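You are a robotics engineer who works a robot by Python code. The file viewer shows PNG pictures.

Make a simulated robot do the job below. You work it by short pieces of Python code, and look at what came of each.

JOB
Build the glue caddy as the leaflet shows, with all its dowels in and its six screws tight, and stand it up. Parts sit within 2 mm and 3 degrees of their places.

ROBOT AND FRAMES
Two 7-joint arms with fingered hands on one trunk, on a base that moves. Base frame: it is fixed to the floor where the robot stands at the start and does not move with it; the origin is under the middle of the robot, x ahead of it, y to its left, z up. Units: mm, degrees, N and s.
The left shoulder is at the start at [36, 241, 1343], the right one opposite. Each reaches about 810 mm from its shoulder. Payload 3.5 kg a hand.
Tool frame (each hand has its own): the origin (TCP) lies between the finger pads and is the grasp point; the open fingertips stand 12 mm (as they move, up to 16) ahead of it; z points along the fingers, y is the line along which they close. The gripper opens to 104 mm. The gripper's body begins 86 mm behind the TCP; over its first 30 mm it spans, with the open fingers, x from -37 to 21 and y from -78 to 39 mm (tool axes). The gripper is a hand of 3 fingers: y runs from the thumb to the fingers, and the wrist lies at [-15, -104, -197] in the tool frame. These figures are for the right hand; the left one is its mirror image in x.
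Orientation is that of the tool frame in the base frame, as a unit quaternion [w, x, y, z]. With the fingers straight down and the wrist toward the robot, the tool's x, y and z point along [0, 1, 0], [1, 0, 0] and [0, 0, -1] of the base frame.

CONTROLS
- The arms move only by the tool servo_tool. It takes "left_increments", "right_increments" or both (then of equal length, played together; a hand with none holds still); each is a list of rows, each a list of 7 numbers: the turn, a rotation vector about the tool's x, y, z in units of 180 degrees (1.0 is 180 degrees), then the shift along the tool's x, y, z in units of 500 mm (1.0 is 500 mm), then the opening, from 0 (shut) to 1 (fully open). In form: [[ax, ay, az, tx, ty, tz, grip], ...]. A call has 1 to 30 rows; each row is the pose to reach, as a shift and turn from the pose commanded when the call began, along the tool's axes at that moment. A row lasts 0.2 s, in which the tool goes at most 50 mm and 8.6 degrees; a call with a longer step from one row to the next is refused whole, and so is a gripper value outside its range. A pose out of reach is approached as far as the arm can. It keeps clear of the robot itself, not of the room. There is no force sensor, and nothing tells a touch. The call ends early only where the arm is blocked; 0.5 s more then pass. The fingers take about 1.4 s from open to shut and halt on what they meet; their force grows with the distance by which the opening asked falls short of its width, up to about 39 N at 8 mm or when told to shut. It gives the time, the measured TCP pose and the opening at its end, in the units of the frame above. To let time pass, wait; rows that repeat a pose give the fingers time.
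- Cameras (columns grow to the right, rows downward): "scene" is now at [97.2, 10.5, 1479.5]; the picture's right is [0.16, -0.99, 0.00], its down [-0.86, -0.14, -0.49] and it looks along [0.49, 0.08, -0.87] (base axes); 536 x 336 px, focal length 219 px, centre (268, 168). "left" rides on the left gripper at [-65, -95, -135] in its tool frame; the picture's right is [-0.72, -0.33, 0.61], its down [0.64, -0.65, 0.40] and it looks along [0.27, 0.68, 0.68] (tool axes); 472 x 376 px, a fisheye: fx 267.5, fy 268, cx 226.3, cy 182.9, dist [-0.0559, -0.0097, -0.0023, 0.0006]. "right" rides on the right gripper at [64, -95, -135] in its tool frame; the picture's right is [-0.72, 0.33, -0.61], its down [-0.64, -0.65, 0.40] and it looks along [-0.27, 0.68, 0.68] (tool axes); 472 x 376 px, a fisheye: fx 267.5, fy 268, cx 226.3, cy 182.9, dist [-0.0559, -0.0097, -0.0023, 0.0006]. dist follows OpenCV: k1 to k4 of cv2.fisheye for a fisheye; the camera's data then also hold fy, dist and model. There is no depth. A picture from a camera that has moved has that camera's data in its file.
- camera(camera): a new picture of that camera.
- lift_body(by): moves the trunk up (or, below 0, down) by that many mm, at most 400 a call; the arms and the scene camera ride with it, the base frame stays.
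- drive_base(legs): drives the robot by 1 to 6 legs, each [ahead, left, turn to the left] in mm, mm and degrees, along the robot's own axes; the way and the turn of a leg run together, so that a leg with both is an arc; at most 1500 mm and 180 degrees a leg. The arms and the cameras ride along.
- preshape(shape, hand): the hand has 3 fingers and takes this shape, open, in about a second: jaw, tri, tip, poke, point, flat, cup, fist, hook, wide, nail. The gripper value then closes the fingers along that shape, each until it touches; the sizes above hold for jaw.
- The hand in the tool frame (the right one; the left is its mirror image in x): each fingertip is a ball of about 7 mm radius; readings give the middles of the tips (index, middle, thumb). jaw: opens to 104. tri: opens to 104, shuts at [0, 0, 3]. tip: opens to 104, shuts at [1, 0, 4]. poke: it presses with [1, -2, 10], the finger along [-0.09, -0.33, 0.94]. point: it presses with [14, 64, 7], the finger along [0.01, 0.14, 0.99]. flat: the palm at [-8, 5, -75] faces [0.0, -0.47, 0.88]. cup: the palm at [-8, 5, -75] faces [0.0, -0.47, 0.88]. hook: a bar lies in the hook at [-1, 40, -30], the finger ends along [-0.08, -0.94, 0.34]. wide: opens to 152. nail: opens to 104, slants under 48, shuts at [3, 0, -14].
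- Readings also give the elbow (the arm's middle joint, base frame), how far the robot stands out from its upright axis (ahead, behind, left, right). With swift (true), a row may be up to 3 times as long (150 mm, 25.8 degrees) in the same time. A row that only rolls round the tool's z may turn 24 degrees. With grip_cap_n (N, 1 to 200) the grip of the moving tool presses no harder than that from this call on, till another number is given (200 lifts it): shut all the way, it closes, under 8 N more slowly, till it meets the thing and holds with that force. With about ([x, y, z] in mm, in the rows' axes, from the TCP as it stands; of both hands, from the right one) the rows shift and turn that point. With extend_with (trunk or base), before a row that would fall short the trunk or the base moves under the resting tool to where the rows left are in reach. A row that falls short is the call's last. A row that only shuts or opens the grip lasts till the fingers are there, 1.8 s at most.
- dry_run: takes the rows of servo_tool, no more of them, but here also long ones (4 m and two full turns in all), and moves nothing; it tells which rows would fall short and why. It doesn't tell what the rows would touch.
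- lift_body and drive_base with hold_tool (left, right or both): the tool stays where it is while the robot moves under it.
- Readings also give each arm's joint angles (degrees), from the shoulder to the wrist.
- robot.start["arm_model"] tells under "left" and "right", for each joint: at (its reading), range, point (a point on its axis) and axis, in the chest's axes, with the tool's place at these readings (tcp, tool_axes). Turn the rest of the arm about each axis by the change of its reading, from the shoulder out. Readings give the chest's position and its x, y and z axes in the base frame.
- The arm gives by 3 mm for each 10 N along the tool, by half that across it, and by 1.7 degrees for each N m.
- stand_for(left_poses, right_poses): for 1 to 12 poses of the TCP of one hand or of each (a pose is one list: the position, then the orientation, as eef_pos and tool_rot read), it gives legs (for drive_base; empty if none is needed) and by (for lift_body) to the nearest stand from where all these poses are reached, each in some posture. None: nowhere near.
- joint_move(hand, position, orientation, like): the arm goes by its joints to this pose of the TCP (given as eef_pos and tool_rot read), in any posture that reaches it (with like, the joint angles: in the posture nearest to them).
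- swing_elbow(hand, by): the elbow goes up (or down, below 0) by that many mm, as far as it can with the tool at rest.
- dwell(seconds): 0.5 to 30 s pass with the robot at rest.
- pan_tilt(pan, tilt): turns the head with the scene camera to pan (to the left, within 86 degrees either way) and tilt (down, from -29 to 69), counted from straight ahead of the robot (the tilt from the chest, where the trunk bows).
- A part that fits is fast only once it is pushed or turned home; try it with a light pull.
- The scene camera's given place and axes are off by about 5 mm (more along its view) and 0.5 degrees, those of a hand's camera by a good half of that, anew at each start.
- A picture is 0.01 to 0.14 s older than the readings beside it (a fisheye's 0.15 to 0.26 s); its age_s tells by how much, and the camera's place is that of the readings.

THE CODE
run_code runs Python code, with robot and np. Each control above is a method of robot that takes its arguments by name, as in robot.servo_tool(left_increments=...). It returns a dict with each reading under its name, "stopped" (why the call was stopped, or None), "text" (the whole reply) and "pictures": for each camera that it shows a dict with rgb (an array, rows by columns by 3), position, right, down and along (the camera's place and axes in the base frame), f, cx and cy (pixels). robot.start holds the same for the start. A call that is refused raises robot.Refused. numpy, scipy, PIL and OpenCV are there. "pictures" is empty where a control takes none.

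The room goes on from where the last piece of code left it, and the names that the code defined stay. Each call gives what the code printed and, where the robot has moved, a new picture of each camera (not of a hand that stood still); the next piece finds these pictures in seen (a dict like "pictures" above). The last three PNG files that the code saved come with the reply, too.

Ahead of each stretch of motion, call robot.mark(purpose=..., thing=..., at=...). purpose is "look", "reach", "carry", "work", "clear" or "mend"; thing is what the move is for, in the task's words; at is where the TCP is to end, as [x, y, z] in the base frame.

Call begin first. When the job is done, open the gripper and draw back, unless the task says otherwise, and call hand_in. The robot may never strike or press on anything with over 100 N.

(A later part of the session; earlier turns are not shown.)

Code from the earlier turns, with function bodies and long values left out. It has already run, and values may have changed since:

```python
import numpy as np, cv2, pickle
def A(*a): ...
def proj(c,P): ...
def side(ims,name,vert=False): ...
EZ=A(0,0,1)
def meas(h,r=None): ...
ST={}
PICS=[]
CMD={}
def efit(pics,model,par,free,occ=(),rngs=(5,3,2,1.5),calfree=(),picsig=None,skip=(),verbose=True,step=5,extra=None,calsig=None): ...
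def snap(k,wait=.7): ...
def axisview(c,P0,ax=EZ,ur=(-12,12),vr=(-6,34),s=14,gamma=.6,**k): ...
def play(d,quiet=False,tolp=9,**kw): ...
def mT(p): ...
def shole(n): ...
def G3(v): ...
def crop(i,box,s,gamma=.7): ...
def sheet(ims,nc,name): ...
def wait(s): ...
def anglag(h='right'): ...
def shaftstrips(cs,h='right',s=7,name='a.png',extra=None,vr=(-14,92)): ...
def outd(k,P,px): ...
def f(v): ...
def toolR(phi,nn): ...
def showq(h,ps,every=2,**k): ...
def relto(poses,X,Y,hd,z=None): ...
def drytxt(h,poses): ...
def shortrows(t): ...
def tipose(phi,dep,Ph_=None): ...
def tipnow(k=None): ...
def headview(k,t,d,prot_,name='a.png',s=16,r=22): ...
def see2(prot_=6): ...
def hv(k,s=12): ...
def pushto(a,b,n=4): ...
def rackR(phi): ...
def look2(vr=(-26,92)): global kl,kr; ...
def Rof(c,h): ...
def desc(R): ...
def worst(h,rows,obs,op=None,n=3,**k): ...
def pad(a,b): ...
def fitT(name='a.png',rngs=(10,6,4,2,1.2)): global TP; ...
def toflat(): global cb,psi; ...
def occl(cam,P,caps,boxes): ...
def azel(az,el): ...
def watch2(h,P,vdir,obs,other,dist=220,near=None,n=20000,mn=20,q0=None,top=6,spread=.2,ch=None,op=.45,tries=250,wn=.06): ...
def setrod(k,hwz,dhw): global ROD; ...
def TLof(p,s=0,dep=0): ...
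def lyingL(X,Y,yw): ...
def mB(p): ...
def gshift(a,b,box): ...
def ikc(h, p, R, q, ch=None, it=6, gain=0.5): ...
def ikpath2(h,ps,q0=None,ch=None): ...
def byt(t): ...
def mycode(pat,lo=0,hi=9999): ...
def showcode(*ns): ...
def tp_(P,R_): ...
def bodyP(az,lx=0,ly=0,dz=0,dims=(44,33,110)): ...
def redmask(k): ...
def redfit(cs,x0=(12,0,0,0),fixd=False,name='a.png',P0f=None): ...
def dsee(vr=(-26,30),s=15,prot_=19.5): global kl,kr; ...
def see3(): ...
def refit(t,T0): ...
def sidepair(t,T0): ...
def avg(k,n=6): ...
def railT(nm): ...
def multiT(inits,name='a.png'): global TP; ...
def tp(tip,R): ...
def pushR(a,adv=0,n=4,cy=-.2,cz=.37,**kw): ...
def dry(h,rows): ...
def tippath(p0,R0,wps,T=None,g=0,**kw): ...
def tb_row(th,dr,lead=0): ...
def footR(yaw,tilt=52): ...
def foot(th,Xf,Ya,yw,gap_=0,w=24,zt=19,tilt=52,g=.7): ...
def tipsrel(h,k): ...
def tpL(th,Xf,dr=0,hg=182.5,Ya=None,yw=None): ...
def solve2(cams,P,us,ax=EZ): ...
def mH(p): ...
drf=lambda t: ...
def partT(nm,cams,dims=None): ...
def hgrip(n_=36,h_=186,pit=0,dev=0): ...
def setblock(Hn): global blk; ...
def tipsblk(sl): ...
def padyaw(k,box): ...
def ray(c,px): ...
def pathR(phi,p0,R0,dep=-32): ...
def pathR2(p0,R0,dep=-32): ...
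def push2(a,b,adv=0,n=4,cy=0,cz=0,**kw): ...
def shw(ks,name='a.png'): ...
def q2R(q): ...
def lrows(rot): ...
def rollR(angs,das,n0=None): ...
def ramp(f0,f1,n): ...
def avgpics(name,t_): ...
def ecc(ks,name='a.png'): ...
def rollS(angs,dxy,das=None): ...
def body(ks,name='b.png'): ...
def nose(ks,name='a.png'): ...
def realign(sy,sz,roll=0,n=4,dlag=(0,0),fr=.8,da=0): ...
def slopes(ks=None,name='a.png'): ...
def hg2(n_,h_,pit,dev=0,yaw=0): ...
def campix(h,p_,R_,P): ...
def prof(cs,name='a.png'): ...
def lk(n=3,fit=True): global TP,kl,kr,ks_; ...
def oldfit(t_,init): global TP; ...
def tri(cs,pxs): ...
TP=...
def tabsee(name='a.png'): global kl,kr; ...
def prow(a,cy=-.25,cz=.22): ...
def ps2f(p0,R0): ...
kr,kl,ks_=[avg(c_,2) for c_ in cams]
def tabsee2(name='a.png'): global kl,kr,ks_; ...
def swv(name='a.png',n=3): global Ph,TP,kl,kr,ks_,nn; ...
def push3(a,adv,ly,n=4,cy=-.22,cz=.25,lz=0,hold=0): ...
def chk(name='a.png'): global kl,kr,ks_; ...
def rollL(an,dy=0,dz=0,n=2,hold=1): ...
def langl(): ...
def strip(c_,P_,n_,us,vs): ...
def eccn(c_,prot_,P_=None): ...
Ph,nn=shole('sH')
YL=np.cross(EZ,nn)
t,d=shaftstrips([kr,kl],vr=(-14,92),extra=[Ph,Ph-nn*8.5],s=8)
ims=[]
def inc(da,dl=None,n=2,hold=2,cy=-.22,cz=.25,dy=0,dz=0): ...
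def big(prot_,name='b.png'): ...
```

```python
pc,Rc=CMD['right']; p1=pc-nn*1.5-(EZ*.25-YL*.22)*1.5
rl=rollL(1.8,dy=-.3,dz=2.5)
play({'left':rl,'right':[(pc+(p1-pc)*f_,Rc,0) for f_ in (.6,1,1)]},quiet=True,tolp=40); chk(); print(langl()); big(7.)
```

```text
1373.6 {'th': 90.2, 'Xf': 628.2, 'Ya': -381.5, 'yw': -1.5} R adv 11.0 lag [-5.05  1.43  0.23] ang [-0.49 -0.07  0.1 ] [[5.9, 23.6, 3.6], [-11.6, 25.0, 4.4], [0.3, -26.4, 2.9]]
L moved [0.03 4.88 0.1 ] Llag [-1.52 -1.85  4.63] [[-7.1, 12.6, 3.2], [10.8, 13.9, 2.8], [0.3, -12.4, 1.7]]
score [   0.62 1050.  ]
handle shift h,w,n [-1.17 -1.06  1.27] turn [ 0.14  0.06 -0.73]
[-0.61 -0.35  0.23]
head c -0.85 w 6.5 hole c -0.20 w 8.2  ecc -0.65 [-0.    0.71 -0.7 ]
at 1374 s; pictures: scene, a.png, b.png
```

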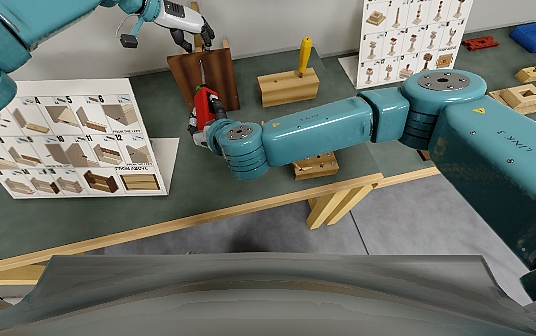

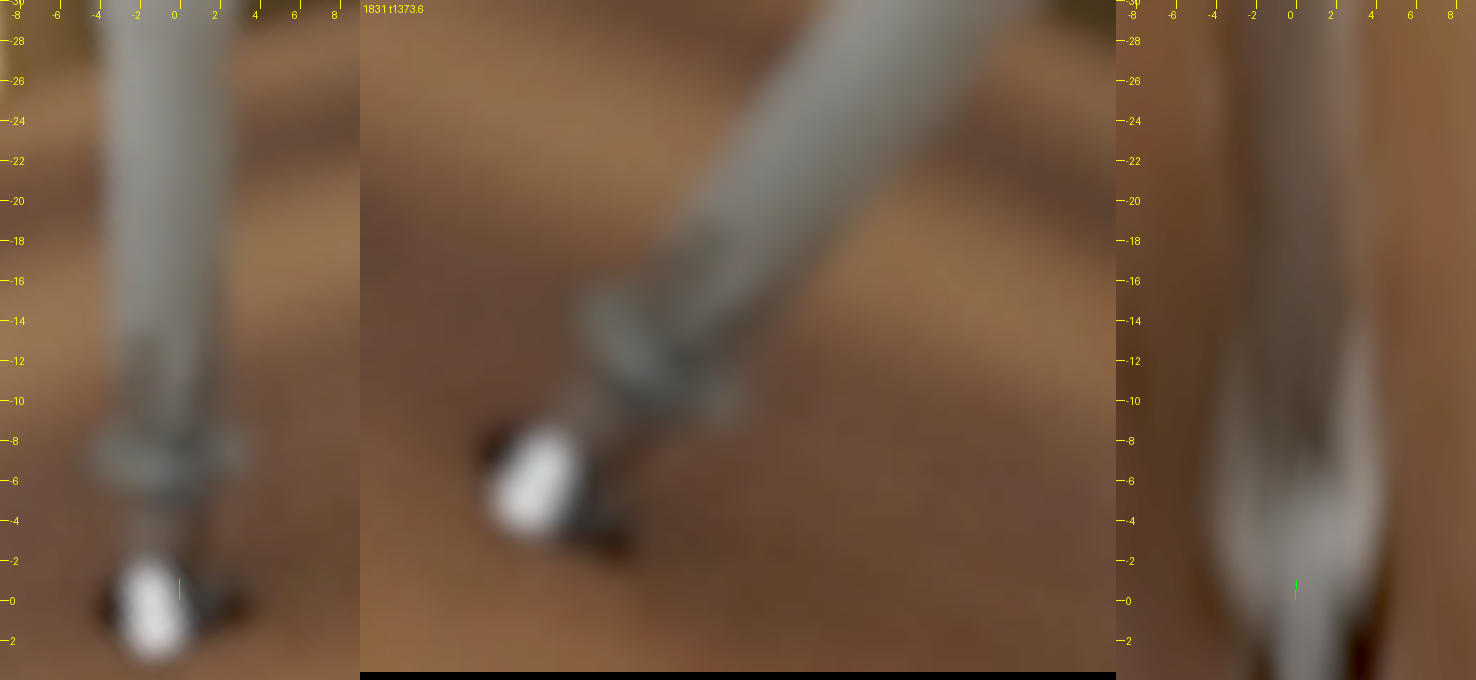

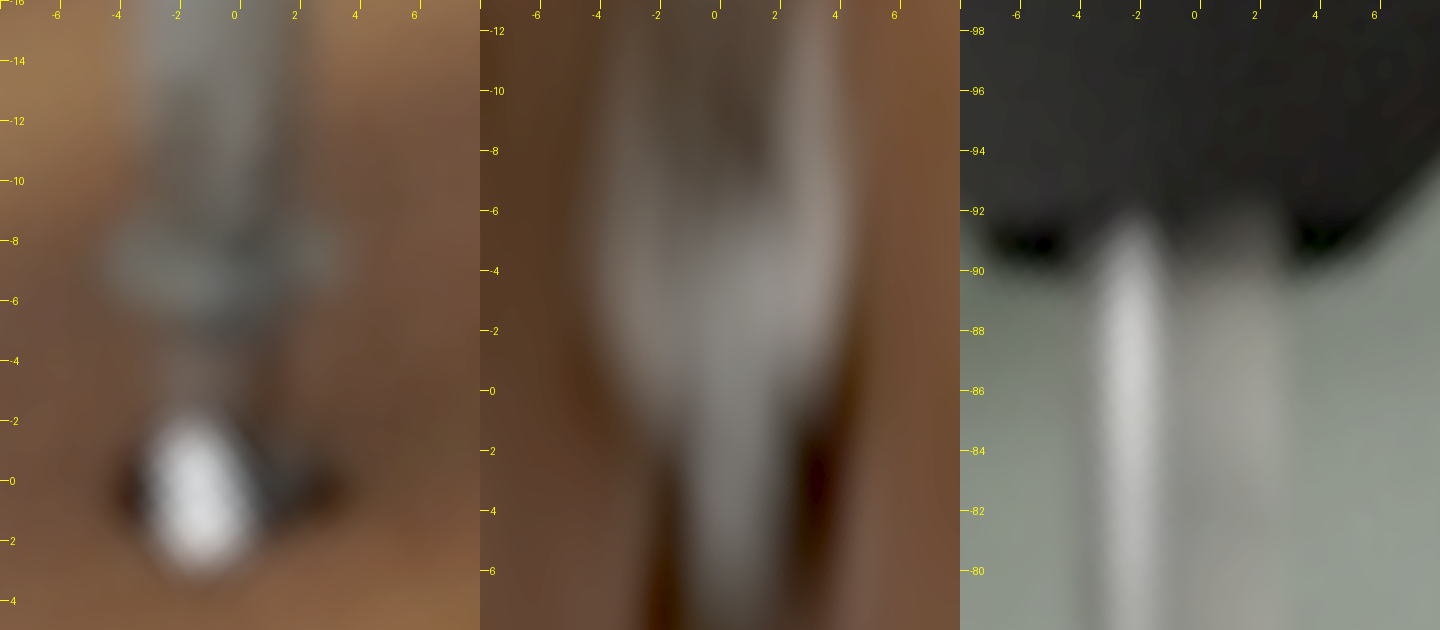

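```python
def edges(c_,P_=None):
    P_h,n_h=shole('sH'); us=np.arange(-7,7.01,.05)
    S,u=strip(c_,P_h,n_h,us,np.arange(-.2,.81,.25)); s=S.mean(0)[:,1]
    i0=np.argmin(s[:110]); bg=s[:15].mean(); th=(bg+s[i0])/2; a=us[np.where(s[:i0]>th)[0][-1]]
    pk=s[i0:170].max(); th2=(pk+s[i0])/2; b=us[i0+np.where(s[i0:]>th2)[0][0]]
    S,u=strip(c_,P_h,n_h,us,np.arange(16,24,.5)); s2=S.mean(0); g=s2[:,2]/(s2[:,0]+1); th=(g[:15].mean()+g[110:170].mean())/2; ii=np.where(g>th)[0]
    print('hole left %.2f shank left %.2f gap %.2f depth %.0f | shaft %.2f (w %.1f) rel %.2f'%(a,b,b-a,bg-s[i0],(us[ii[0]]+us[ii[-1]])/2,us[ii[-1]]-us[ii[0]],(us[ii[0]]+us[ii[-1]])/2-a-4.1))
edges(kl)
play({'left':rollL(-1.2,dy=.3,dz=-.5)},quiet=True,tolp=40); chk(); print(langl()); big(7.); edges(kl)
```

```text
hole left -4.45 shank left -2.50 gap 1.95 depth 17 | shaft -0.85 (w 5.9) rel -0.50
1376.5 {'th': 90.0, 'Xf': 628.4, 'Ya': -381.5, 'yw': -1.5} R adv 12.2 lag [-3.92  0.28  0.23] ang [-0.3  -0.02  0.06] [[5.9, 23.6, 3.6], [-11.6, 25.0, 4.4], [0.3, -26.4, 2.9]]
L moved [-0.07  4.9   0.1 ] Llag [-1.61 -2.78  5.14] [[-7.1, 12.6, 3.2], [10.8, 13.9, 2.8], [0.3, -12.4, 1.7]]
score [   0.61 1075.  ]
handle shift h,w,n [-0.88 -0.94  1.11] turn [ 0.05  0.2  -1.01]
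[-0.28 -0.13 -0.02]
head c -0.95 w 6.1 hole c -0.30 w 8.2  ecc -0.65 [-0.    0.71 -0.71]
hole left -4.50 shank left -2.50 gap 2.00 depth 22 | shaft -0.78 (w 5.8) rel -0.38
at 1377 s; pictures: scene, a.png, b.png
```

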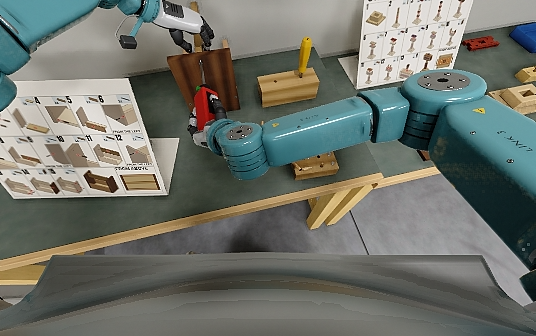

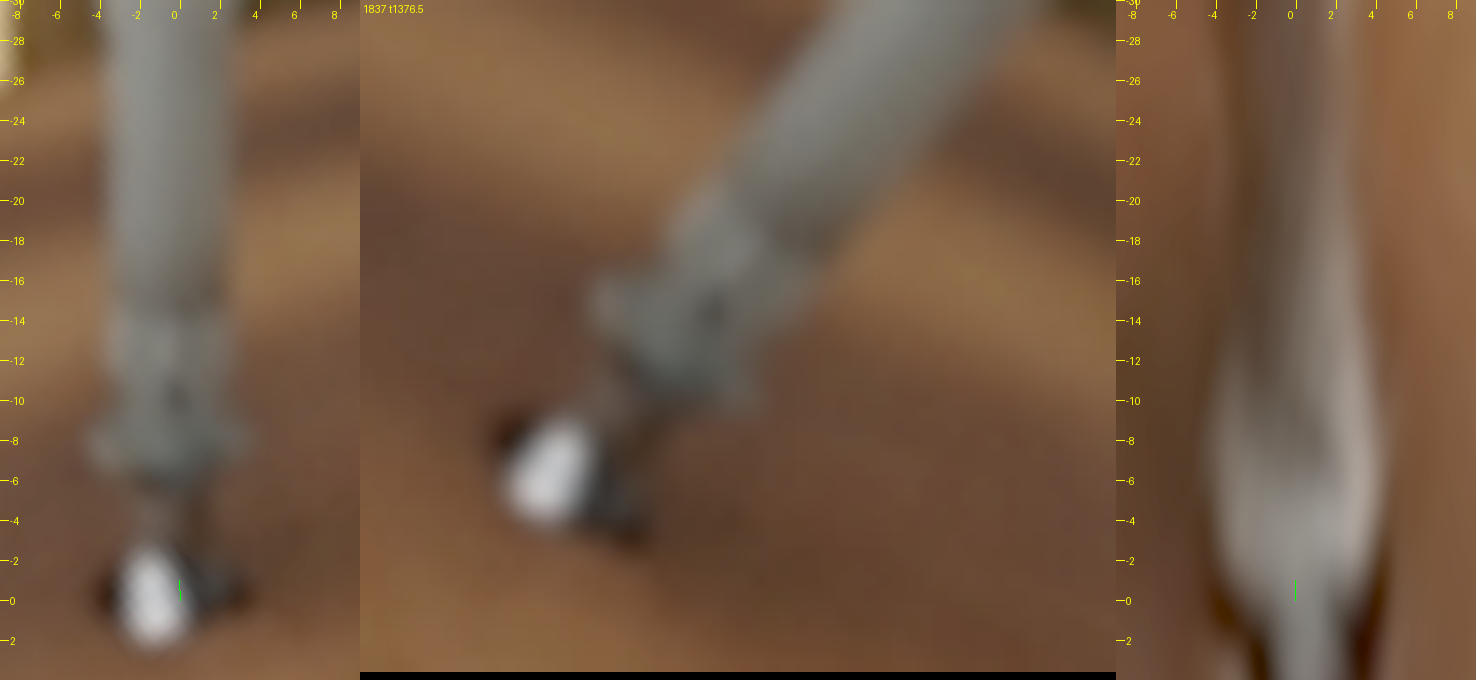

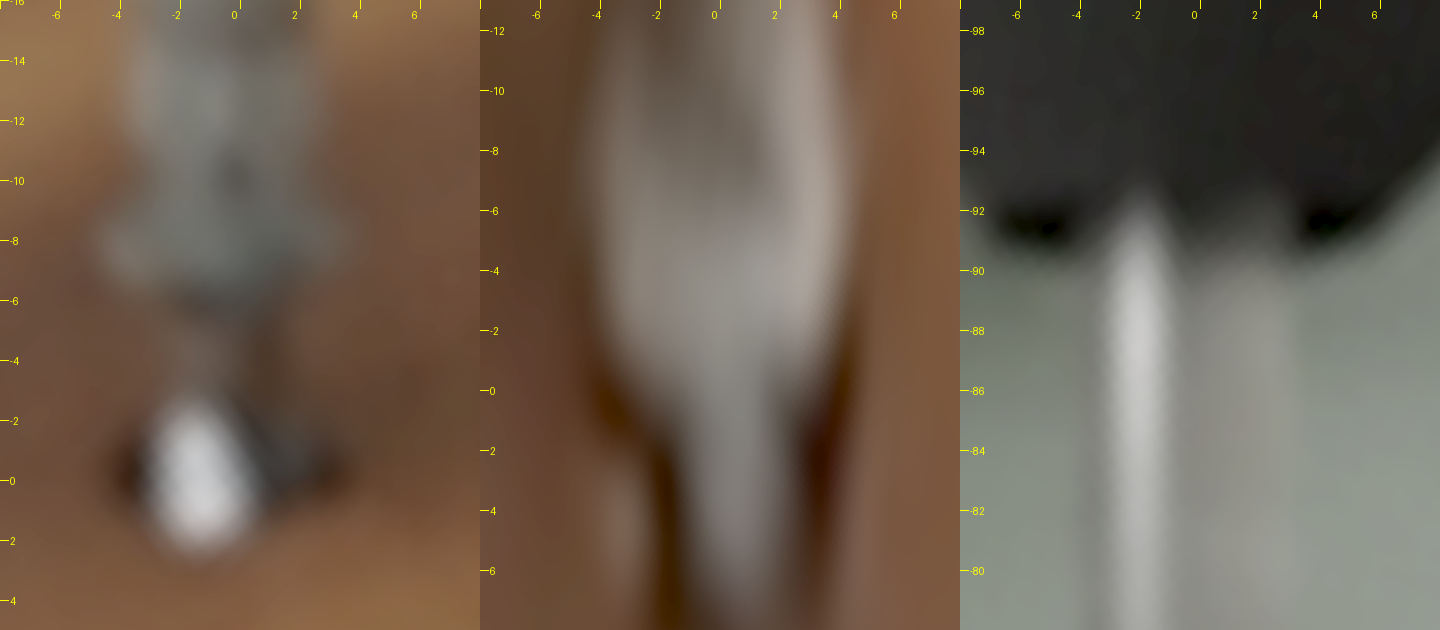

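```python
TPs=dict(TP); ims=[]
for i in (1770,1776,1782,1788,1794,1800,1806,1819,1825,1831,1837):
    c_=dict(PICS[i]); c_['rgb']=np.mean([PICS[j]['rgb'].astype(float) for j in range(i,i+3) if PICS[j]['name']=='left'],0).astype(np.uint8)
    T_,_,cs=efit([c_],mT,TPs,dict(th=6,Xf=12,Ya=8,yw=5),rngs=(7,4,2,1.2),picsig=(1.5,.2),step=4,verbose=False)
    TP.update(T_); print(i,round(c_['t'],1),end=' ')
    try: edges(cs[0])
    except Exception as e_: print('x',e_)
    P_h,n_h=shole('sH'); ims.append(axisview(cs[0],P_h,-n_h,ur=(-5.5,5.5),vr=(-4,24),s=15)[0])
TP.update(TPs); side(ims,'a.png')
```

```text
1770 1354.2 hole left -4.60 shank left -2.55 gap 2.05 depth 15 | shaft -1.03 (w 5.5) rel -0.53
1776 1358.1 hole left -4.65 shank left -2.70 gap 1.95 depth 12 | shaft -0.93 (w 6.1) rel -0.38
1782 1361.6 hole left -4.45 shank left -2.65 gap 1.80 depth 15 | shaft -0.95 (w 5.9) rel -0.60
1788 1362.7 hole left -6.20 shank left -4.55 gap 1.65 depth 9 | shaft -3.23 (w 6.4) rel -1.13
1794 1363.4 hole left -4.55 shank left -2.60 gap 1.95 depth 16 | shaft -1.05 (w 6.0) rel -0.60
1800 1364.1 hole left -4.55 shank left -2.55 gap 2.00 depth 20 | shaft -1.18 (w 6.0) rel -0.73
1806 1365.3 hole left -4.15 shank left -1.70 gap 2.45 depth 32 | shaft -0.13 (w 5.6) rel -0.08
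1819 1366.4 hole left -4.10 shank left -1.40 gap 2.70 depth 33 | shaft -0.03 (w 5.6) rel -0.03
1825 1370.1 hole left -4.15 shank left -1.75 gap 2.40 depth 32 | shaft -0.13 (w 5.9) rel -0.08
1831 1373.6 hole left -4.55 shank left -2.50 gap 2.05 depth 21 | shaft -0.83 (w 5.8) rel -0.38
1837 1376.5 hole left -4.60 shank left -2.55 gap 2.05 depth 21 | shaft -0.85 (w 5.8) rel -0.35
at 1377 s; pictures: a.png
```

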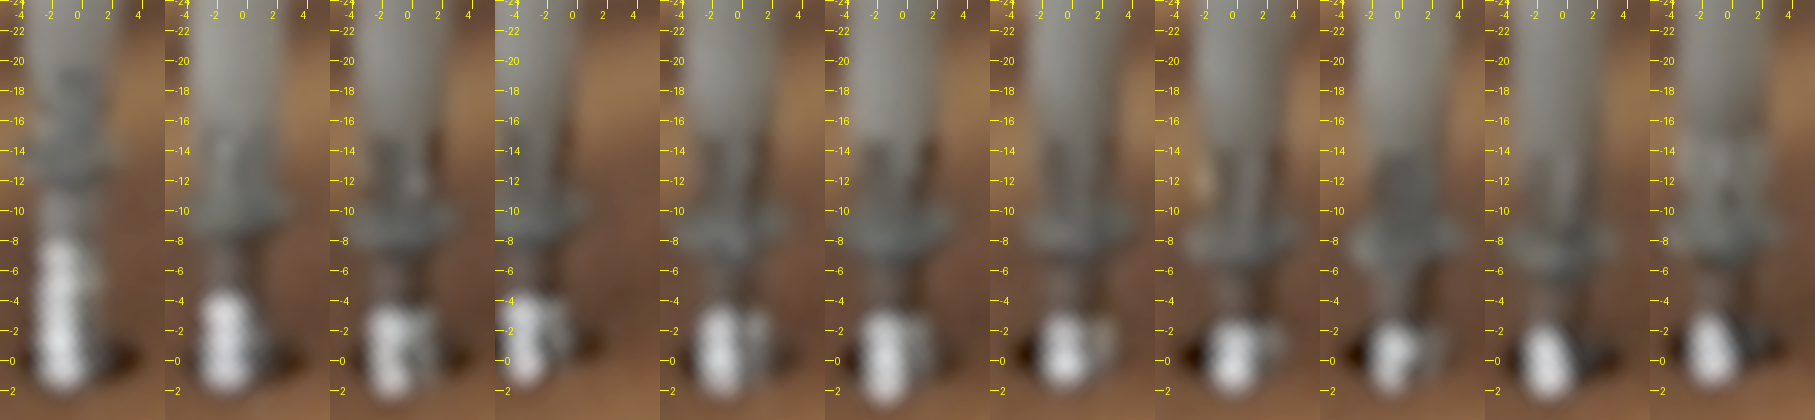

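```python
def both_inc(da,dl,an=0,dy=0,dz=0,n=2,hold=2):
    pc,Rc=CMD['right']; p1=pc+nn*da+(EZ*.25-YL*.22)*dl
    rl=rollL(an,dy=dy,dz=dz,n=n,hold=hold)
    play({'left':rl,'right':[(pc+(p1-pc)*f_,Rc,0) for f_ in list(np.linspace(0,1,n+1)[1:])+[1]*hold]},quiet=True,tolp=40,grip_cap_n=200)
both_inc(4.3,2.6,an=-.5,dy=.3); chk(None) if False else chk(); print(langl()); big(6.); edges(kl)
```

```text
1377.4 {'th': 90.1, 'Xf': 628.2, 'Ya': -381.2, 'yw': -1.7} R adv 12.1 lag [-8.24  0.76 -0.72] ang [-0.21  0.06  0.29] [[5.9, 23.6, 3.6], [-11.6, 25.0, 4.4], [-1.6, -25.4, 3.3]]
L moved [-0.28  5.27  1.1 ] Llag [-1.82 -2.99  6.15] [[-7.1, 12.6, 3.2], [10.8, 13.9, 2.8], [0.3, -12.4, 1.7]]
score [   0.62 1075.  ]
handle shift h,w,n [-1.49 -0.78 -0.63] turn [-0.28  0.63 -1.31]
[-0.42 -0.38  0.12]
head c -0.25 w 6.7 hole c -0.10 w 8.2  ecc -0.15 [ 0.    0.69 -0.72]
hole left -4.20 shank left -2.00 gap 2.20 depth 26 | shaft -0.53 (w 5.9) rel -0.43
at 1378 s; pictures: scene, a.png, b.png
```

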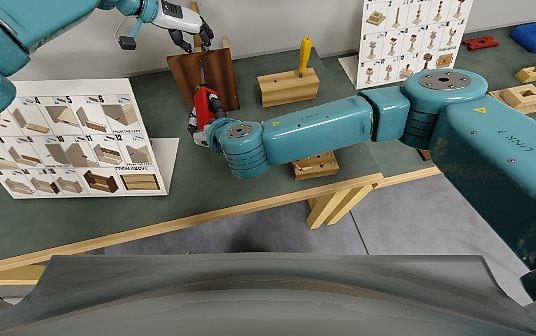

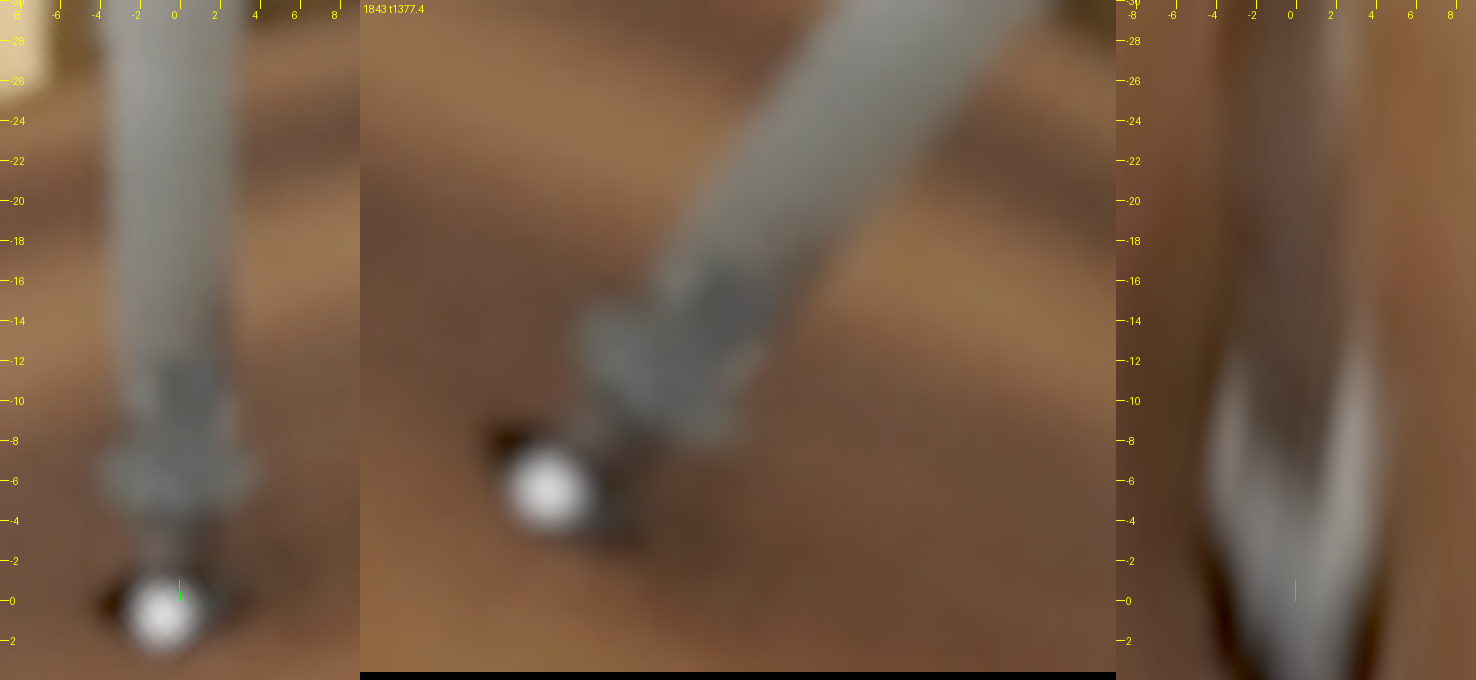

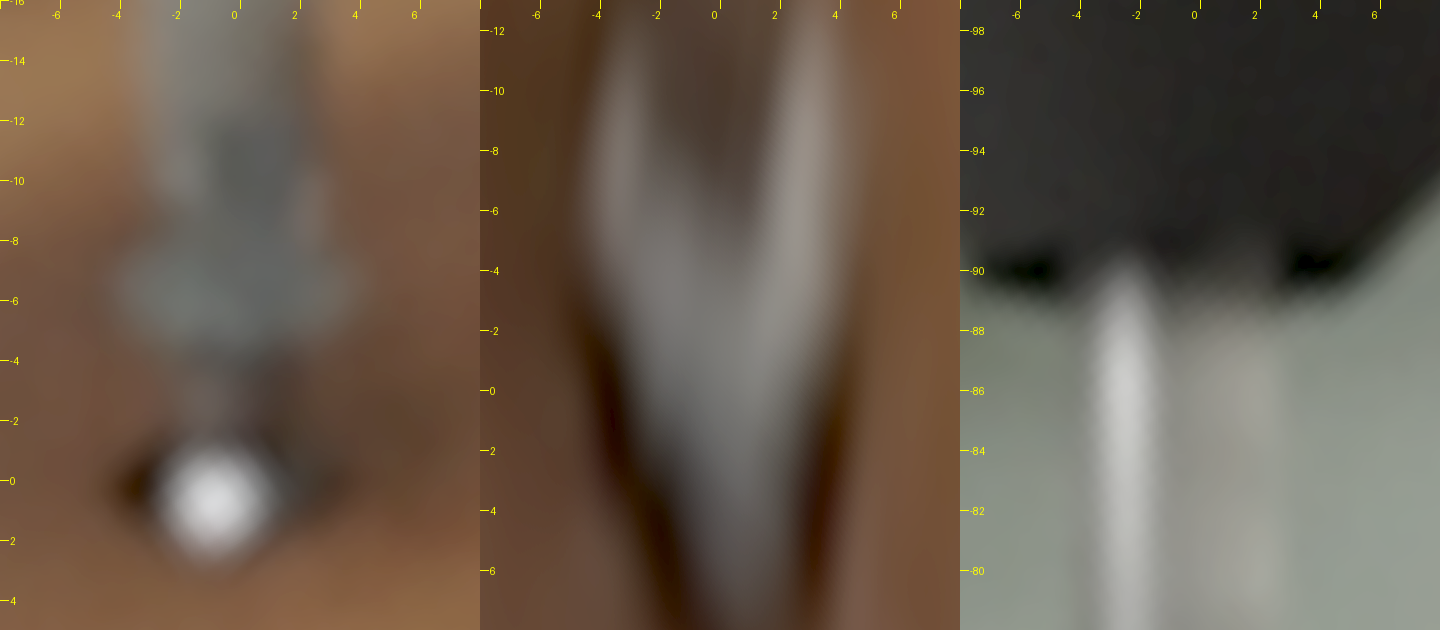

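```python
inc(3.8,.8,n=2,hold=3); chk(); big(3.5)
```

```text
1381.3 {'th': 90.2, 'Xf': 628.0, 'Ya': -381.2, 'yw': -1.6} R adv 17.0 lag [-7.18  1.22 -0.92] ang [-0.47  0.05  0.4 ] [[5.4, 24.2, 4.3], [-13.5, 24.7, 3.2], [0.1, -26.1, 2.5]]
L moved [-0.58  5.67  0.8 ] Llag [-2.12 -2.59  5.85] [[-5.2, 11.9, 2.7], [10.8, 13.9, 2.8], [0.3, -12.4, 1.7]]
score [   0.62 1077.  ]
handle shift h,w,n [-1.88 -0.84 -0.15] turn [-0.39  0.76 -1.98]
head c 0.30 w 7.0 hole c 0.15 w 8.3  ecc 0.15 [-0.    0.69 -0.73]
at 1382 s; pictures: scene, a.png, b.png
```

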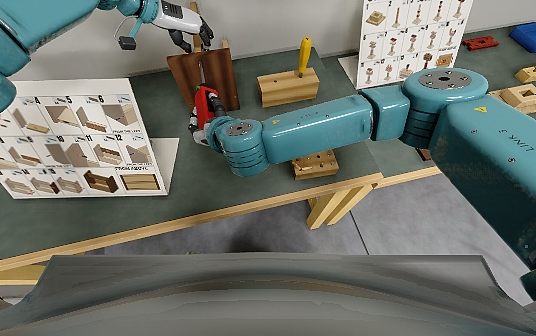

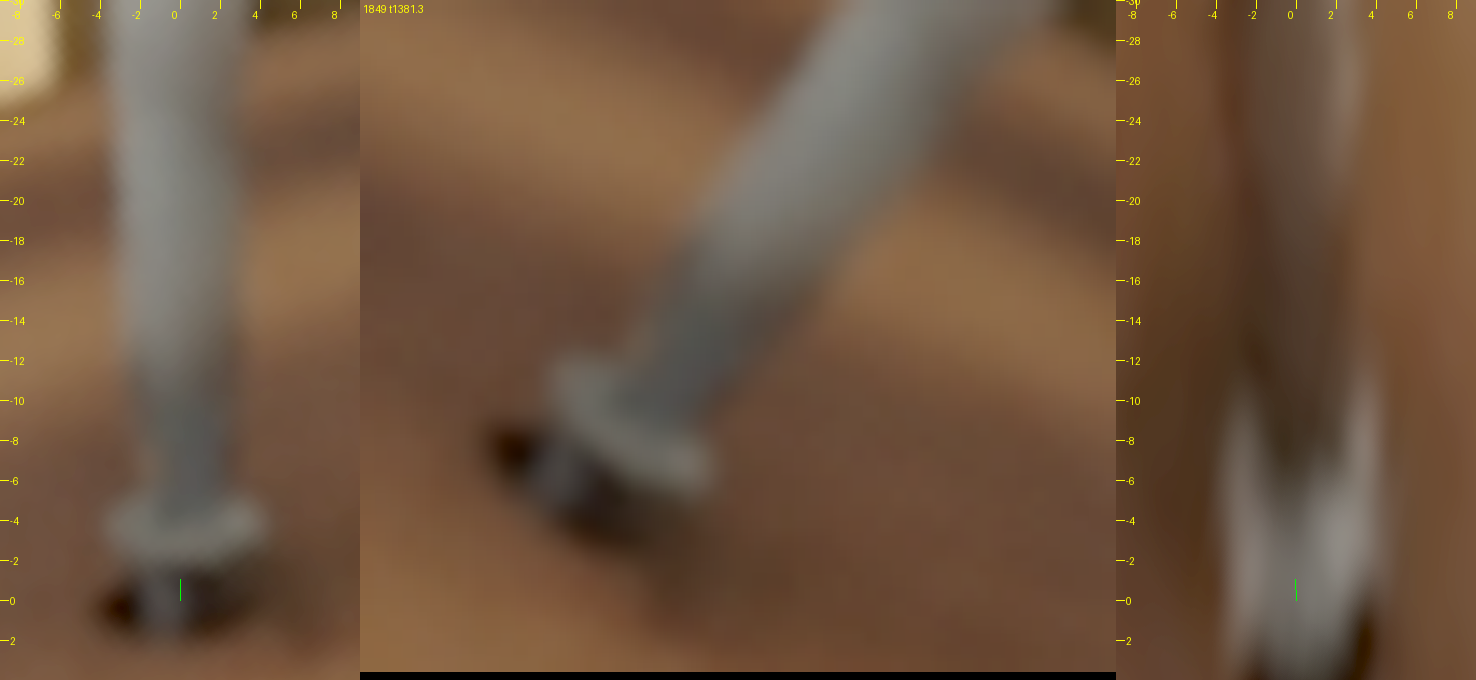

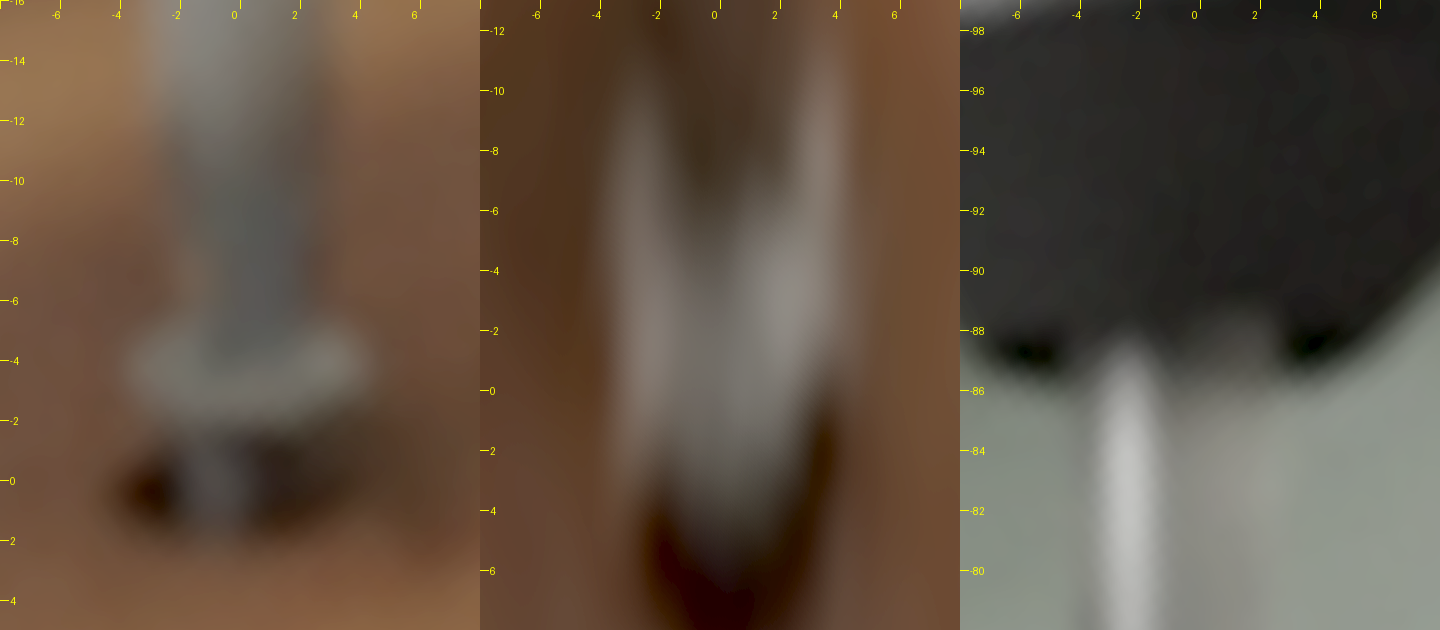

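```python
both_inc(5,1.8,an=.4,dy=-.2,n=2,hold=3); chk(); big(1.)
```

```text
1384.9 {'th': 90.2, 'Xf': 628.1, 'Ya': -381.1, 'yw': -1.5} R adv 18.1 lag [-11.07   1.51  -1.97] ang [-0.79  0.39  0.28] [[12.2, 21.4, 3.3], [-7.9, 27.6, 4.7], [-6.9, -24.0, 1.8]]
L moved [0.12 2.25 0.4 ] Llag [-1.43 -5.58  5.44] [[-5.4, 13.3, 3.1], [10.8, 13.9, 2.8], [1.3, -12.5, 2.0]]
score [   0.63 1085.  ]
handle shift h,w,n [-1.36 -1.21  1.28] turn [ 0.1   0.2  -0.09]
head c -0.70 w 5.2 hole c -0.25 w 8.5  ecc -0.45 [-0.    0.7  -0.71]
at 1386 s; pictures: scene, a.png, b.png
```

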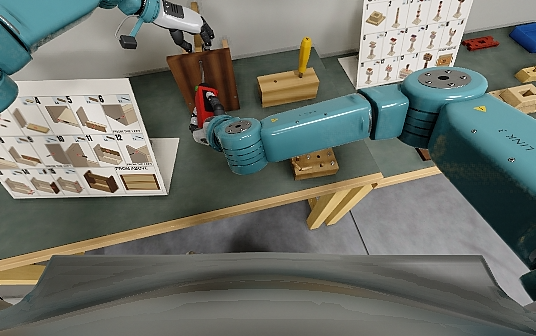

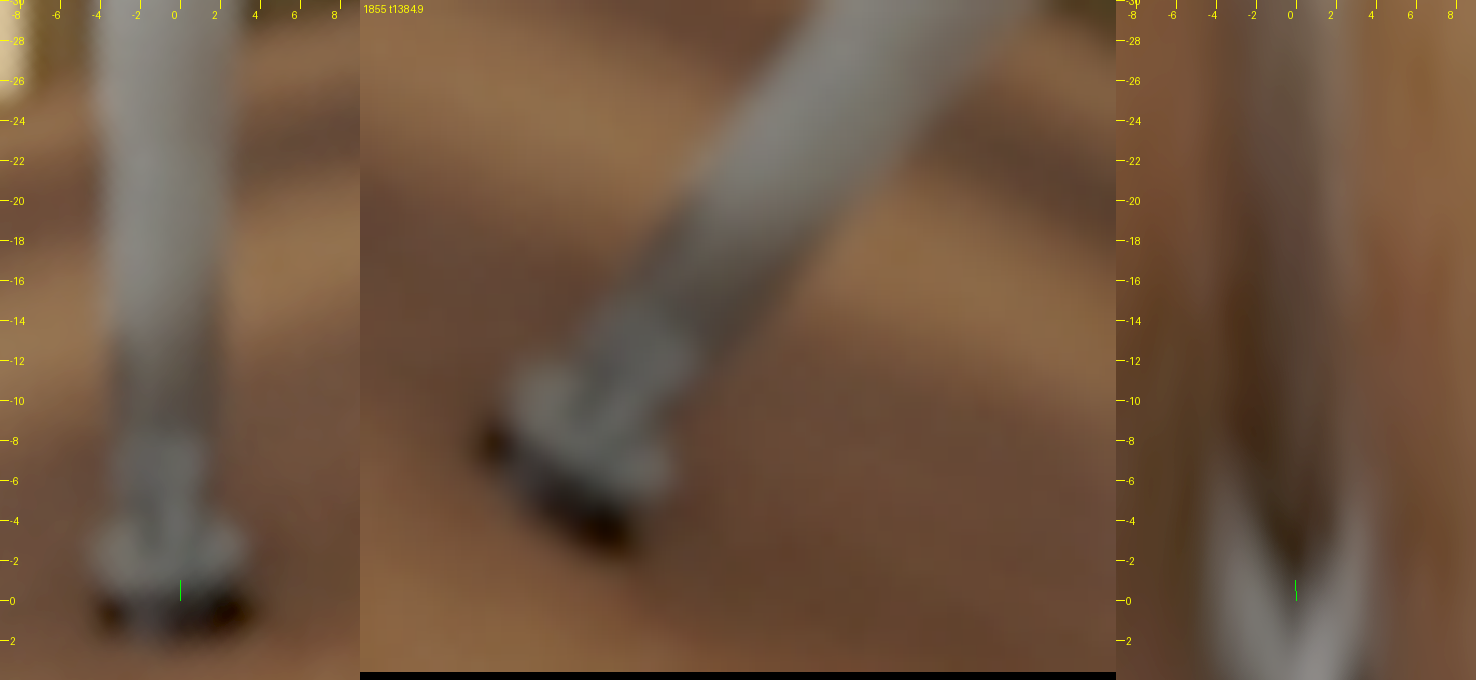

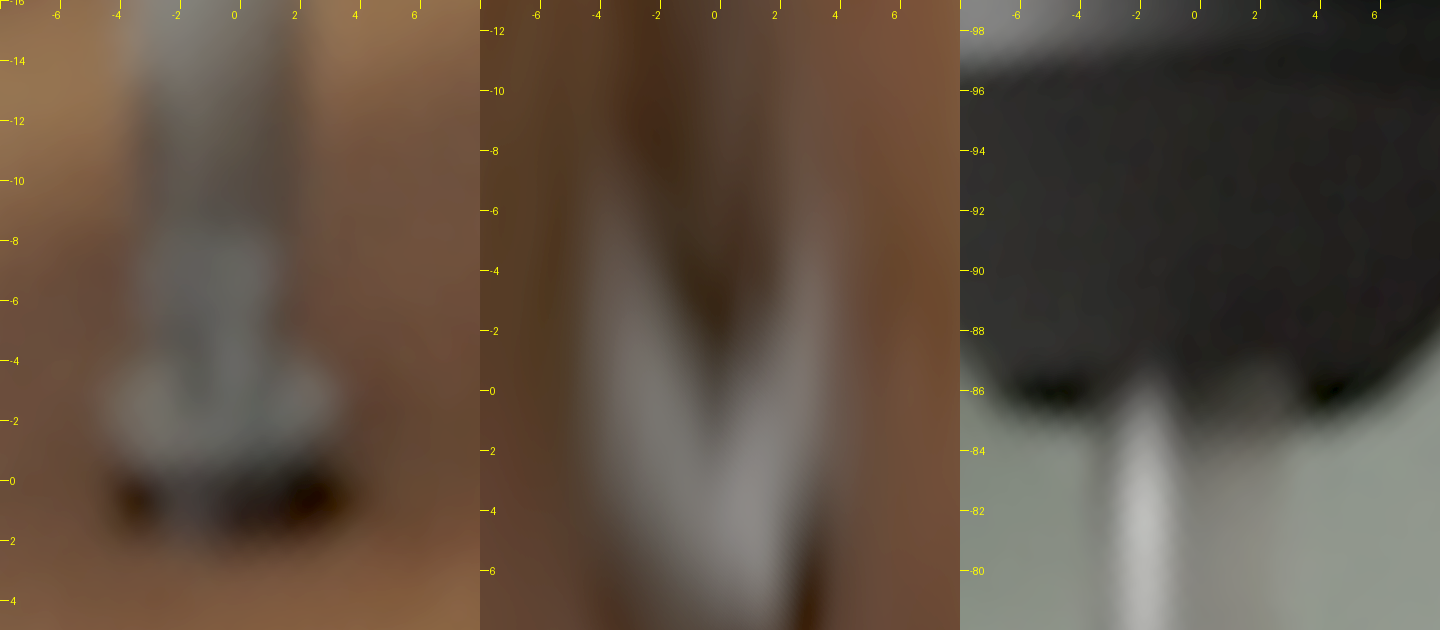

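```python
wait(.6); chk(); big(2.); print(langl())
```

```text
1388.3 {'th': 90.2, 'Xf': 628.3, 'Ya': -381.0, 'yw': -1.5} R adv 19.9 lag [-9.27  1.63 -0.67] ang [-0.77  0.54  0.22] [[12.2, 21.4, 3.3], [-8.5, 28.7, 4.0], [-7.4, -24.2, 1.8]]
L moved [0.12 2.25 0.4 ] Llag [-1.43 -5.58  5.44] [[-4.4, 11.1, 2.9], [10.8, 13.9, 2.8], [1.3, -12.5, 2.0]]
score [   0.62 1092.  ]
handle shift h,w,n [-1.15 -1.17  1.68] turn [ 0.19  0.22 -0.1 ]
head c -0.70 w 7.2 hole c -0.25 w 8.5  ecc -0.45 [-0.    0.7  -0.72]
[-0.21 -0.35 -0.02]
at 1389 s; pictures: scene, a.png, b.png
```

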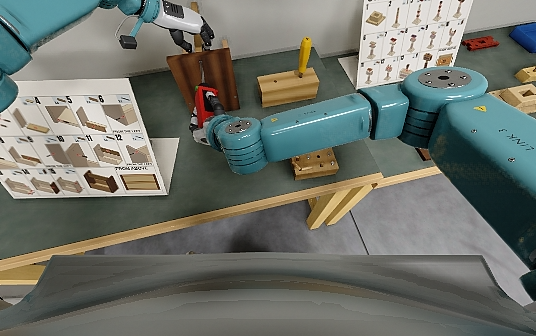

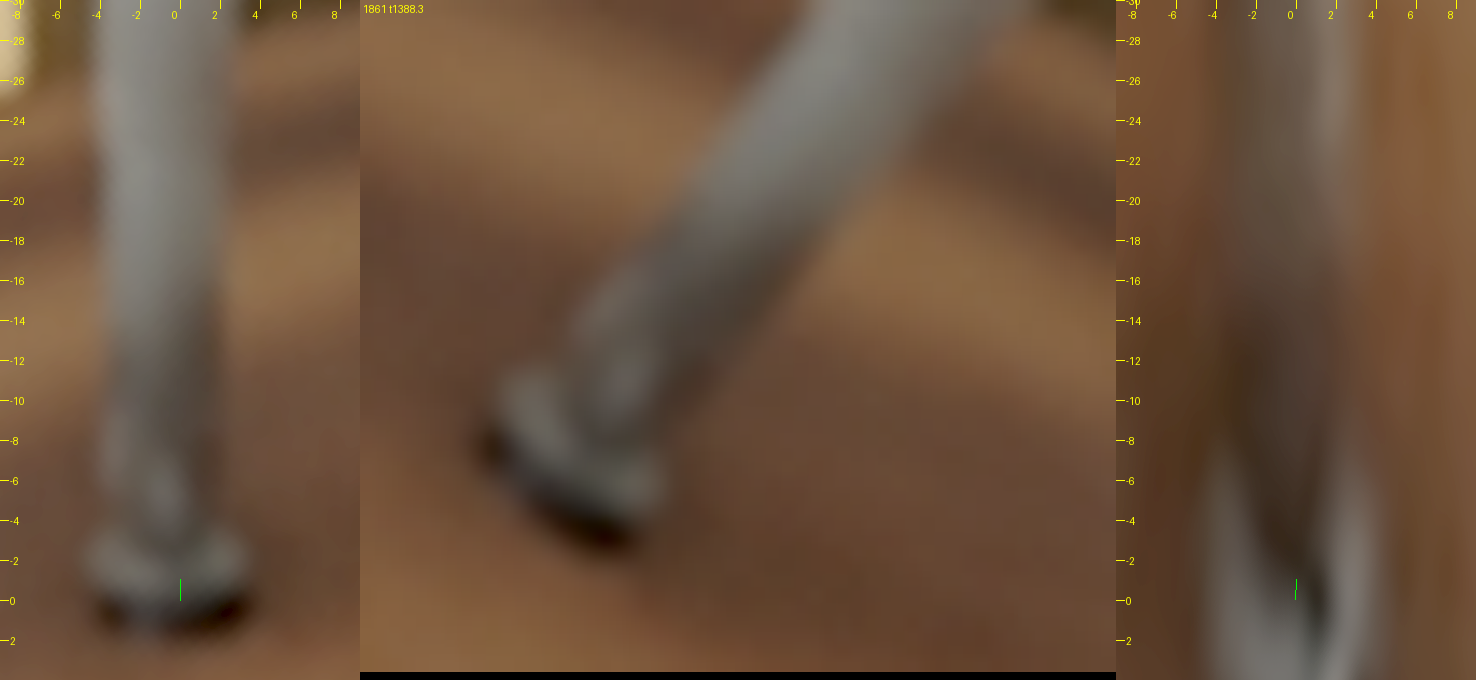

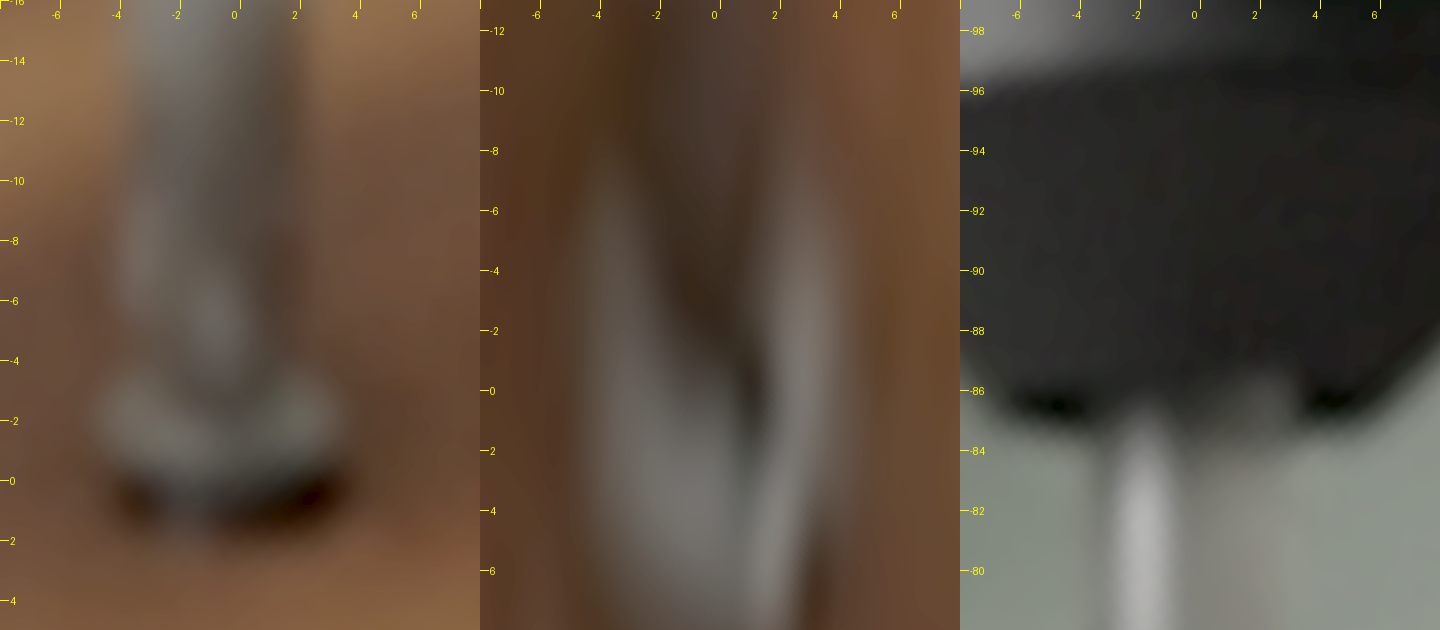

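```python
both_inc(7,5,an=-1.5,dy=-.5,n=3,hold=3); chk(); big(1.); print(langl())
```

```text
1389.9 {'th': 90.3, 'Xf': 628.4, 'Ya': -380.5, 'yw': -1.7} R adv 21.6 lag [-14.55   2.55  -3.12] ang [-0.95  0.55  0.4 ] [[12.2, 21.4, 3.3], [-8.5, 28.7, 4.0], [-7.4, -24.2, 1.8]]
L moved [-1.    5.27 -0.2 ] Llag [-2.55 -2.9   4.79] [[-5.1, 12.8, 3.2], [10.8, 13.9, 2.8], [1.3, -12.5, 2.0]]
score [   0.63 1089.  ]
handle shift h,w,n [-0.36 -0.79 -0.47] turn [-0.06  0.16 -0.3 ]
head c -0.40 w 7.2 hole c -0.55 w 10.5  ecc 0.15 [ 0.    0.68 -0.73]
[-0.11 -0.42 -0.1 ]
at 1391 s; pictures: scene, a.png, b.png
```

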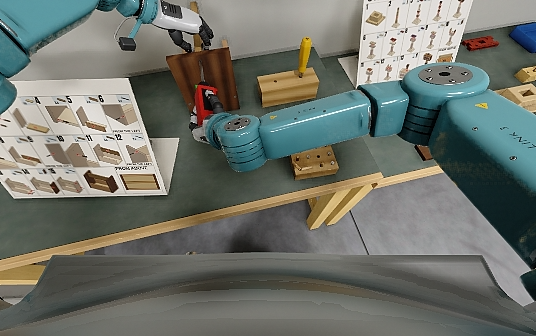

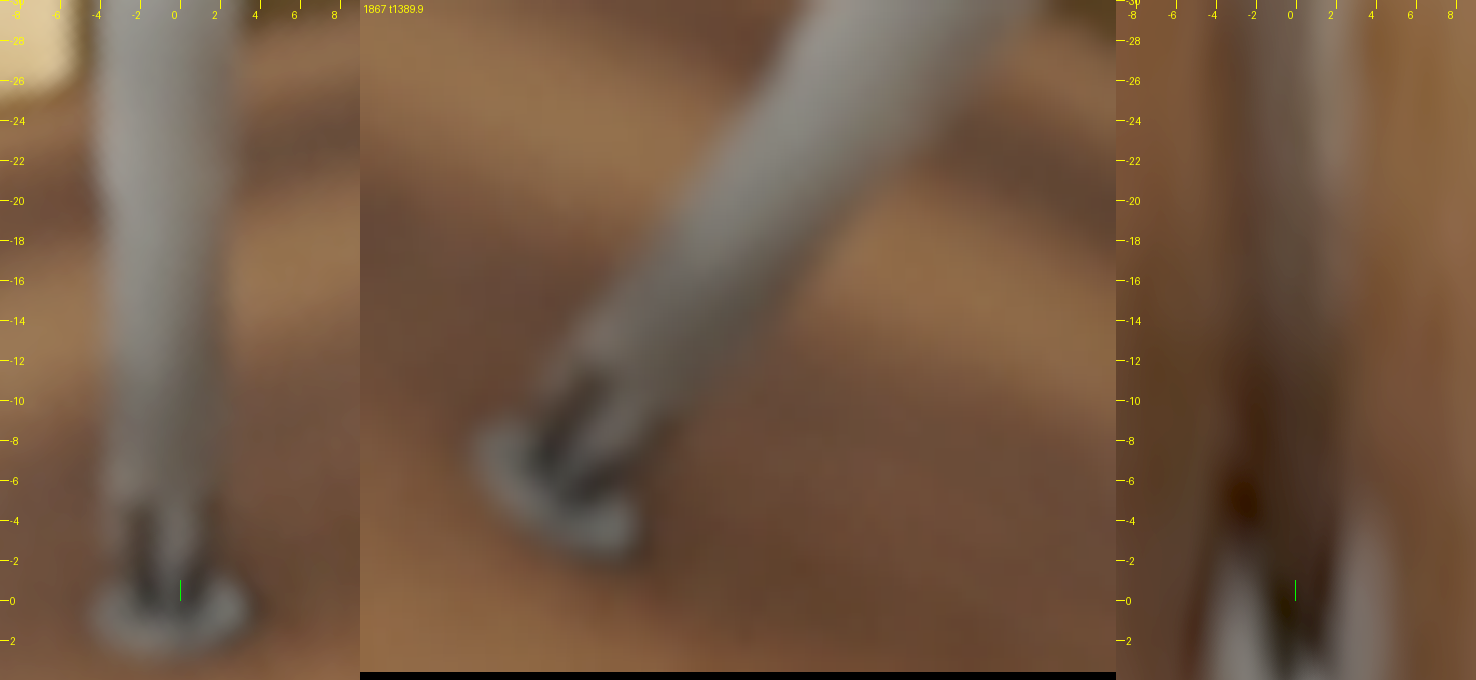

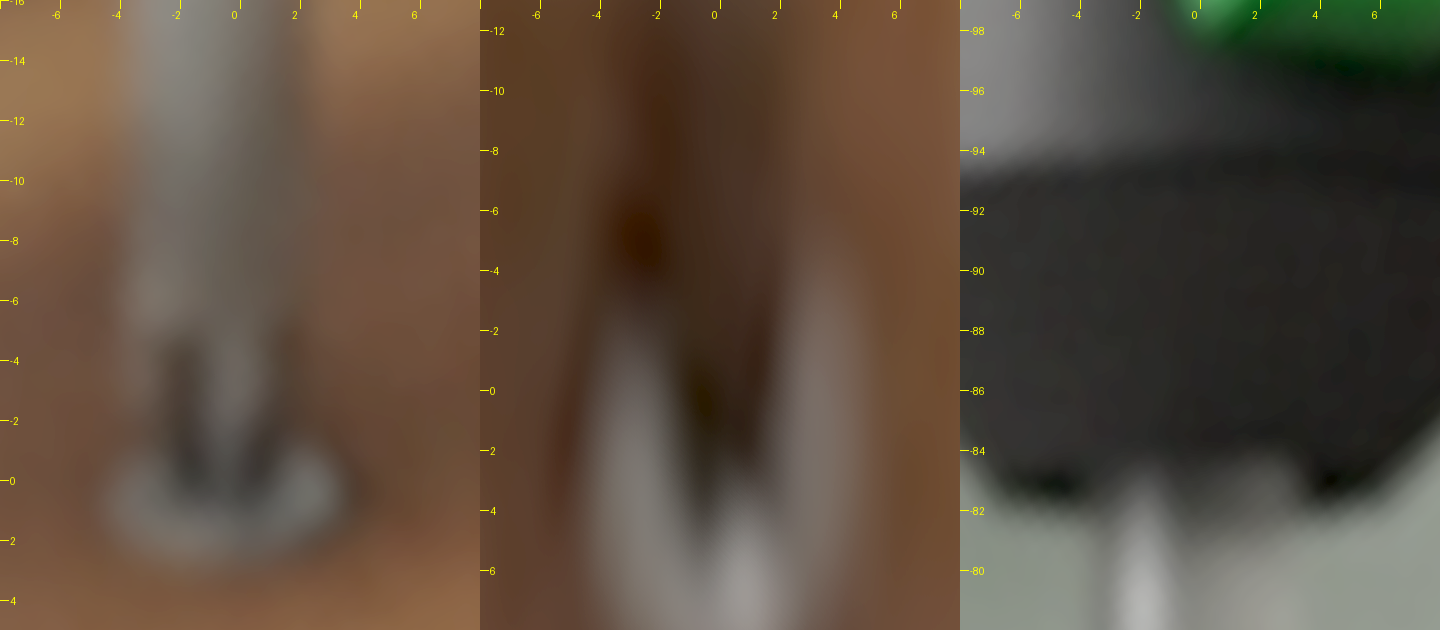

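```python
k0=snap('left'); inc(3.5,3.5,n=2,hold=2); k1=snap('left'); print(G3(meas('right')[0]-CMD['right'][0]),anglag(),ST['r']['right_fingertips']); wait(.6); k2=snap('left'); print(G3(meas('right')[0]-CMD['right'][0]),anglag(),ST['r']['right_fingertips'])
ims=[]
for k_ in (k0,k1,k2):
    uv=proj(k_,Ph); ims.append(crop(k_,(int(uv[0]-14),int(uv[1]-20),int(uv[0]+22),int(uv[1]+14)),12,.65))
for k_ in (k0,k1,k2): ims.append(crop(k_,(330,0,438,102),4,.8))
sheet(ims,3,'a.png')
```

```text
[-16.28   3.34  -3.2 ] [-1.1   0.8   0.31] [[12.2, 21.4, 3.3], [-9.1, 28.9, 5.0], [-8.7, -24.8, 1.0]]
[-16.23   3.53  -3.  ] [-1.1   0.8   0.31] [[13.4, 21.8, 4.0], [-9.1, 28.9, 5.0], [-8.7, -24.8, 1.0]]
at 1395 s; pictures: scene, a.png
```

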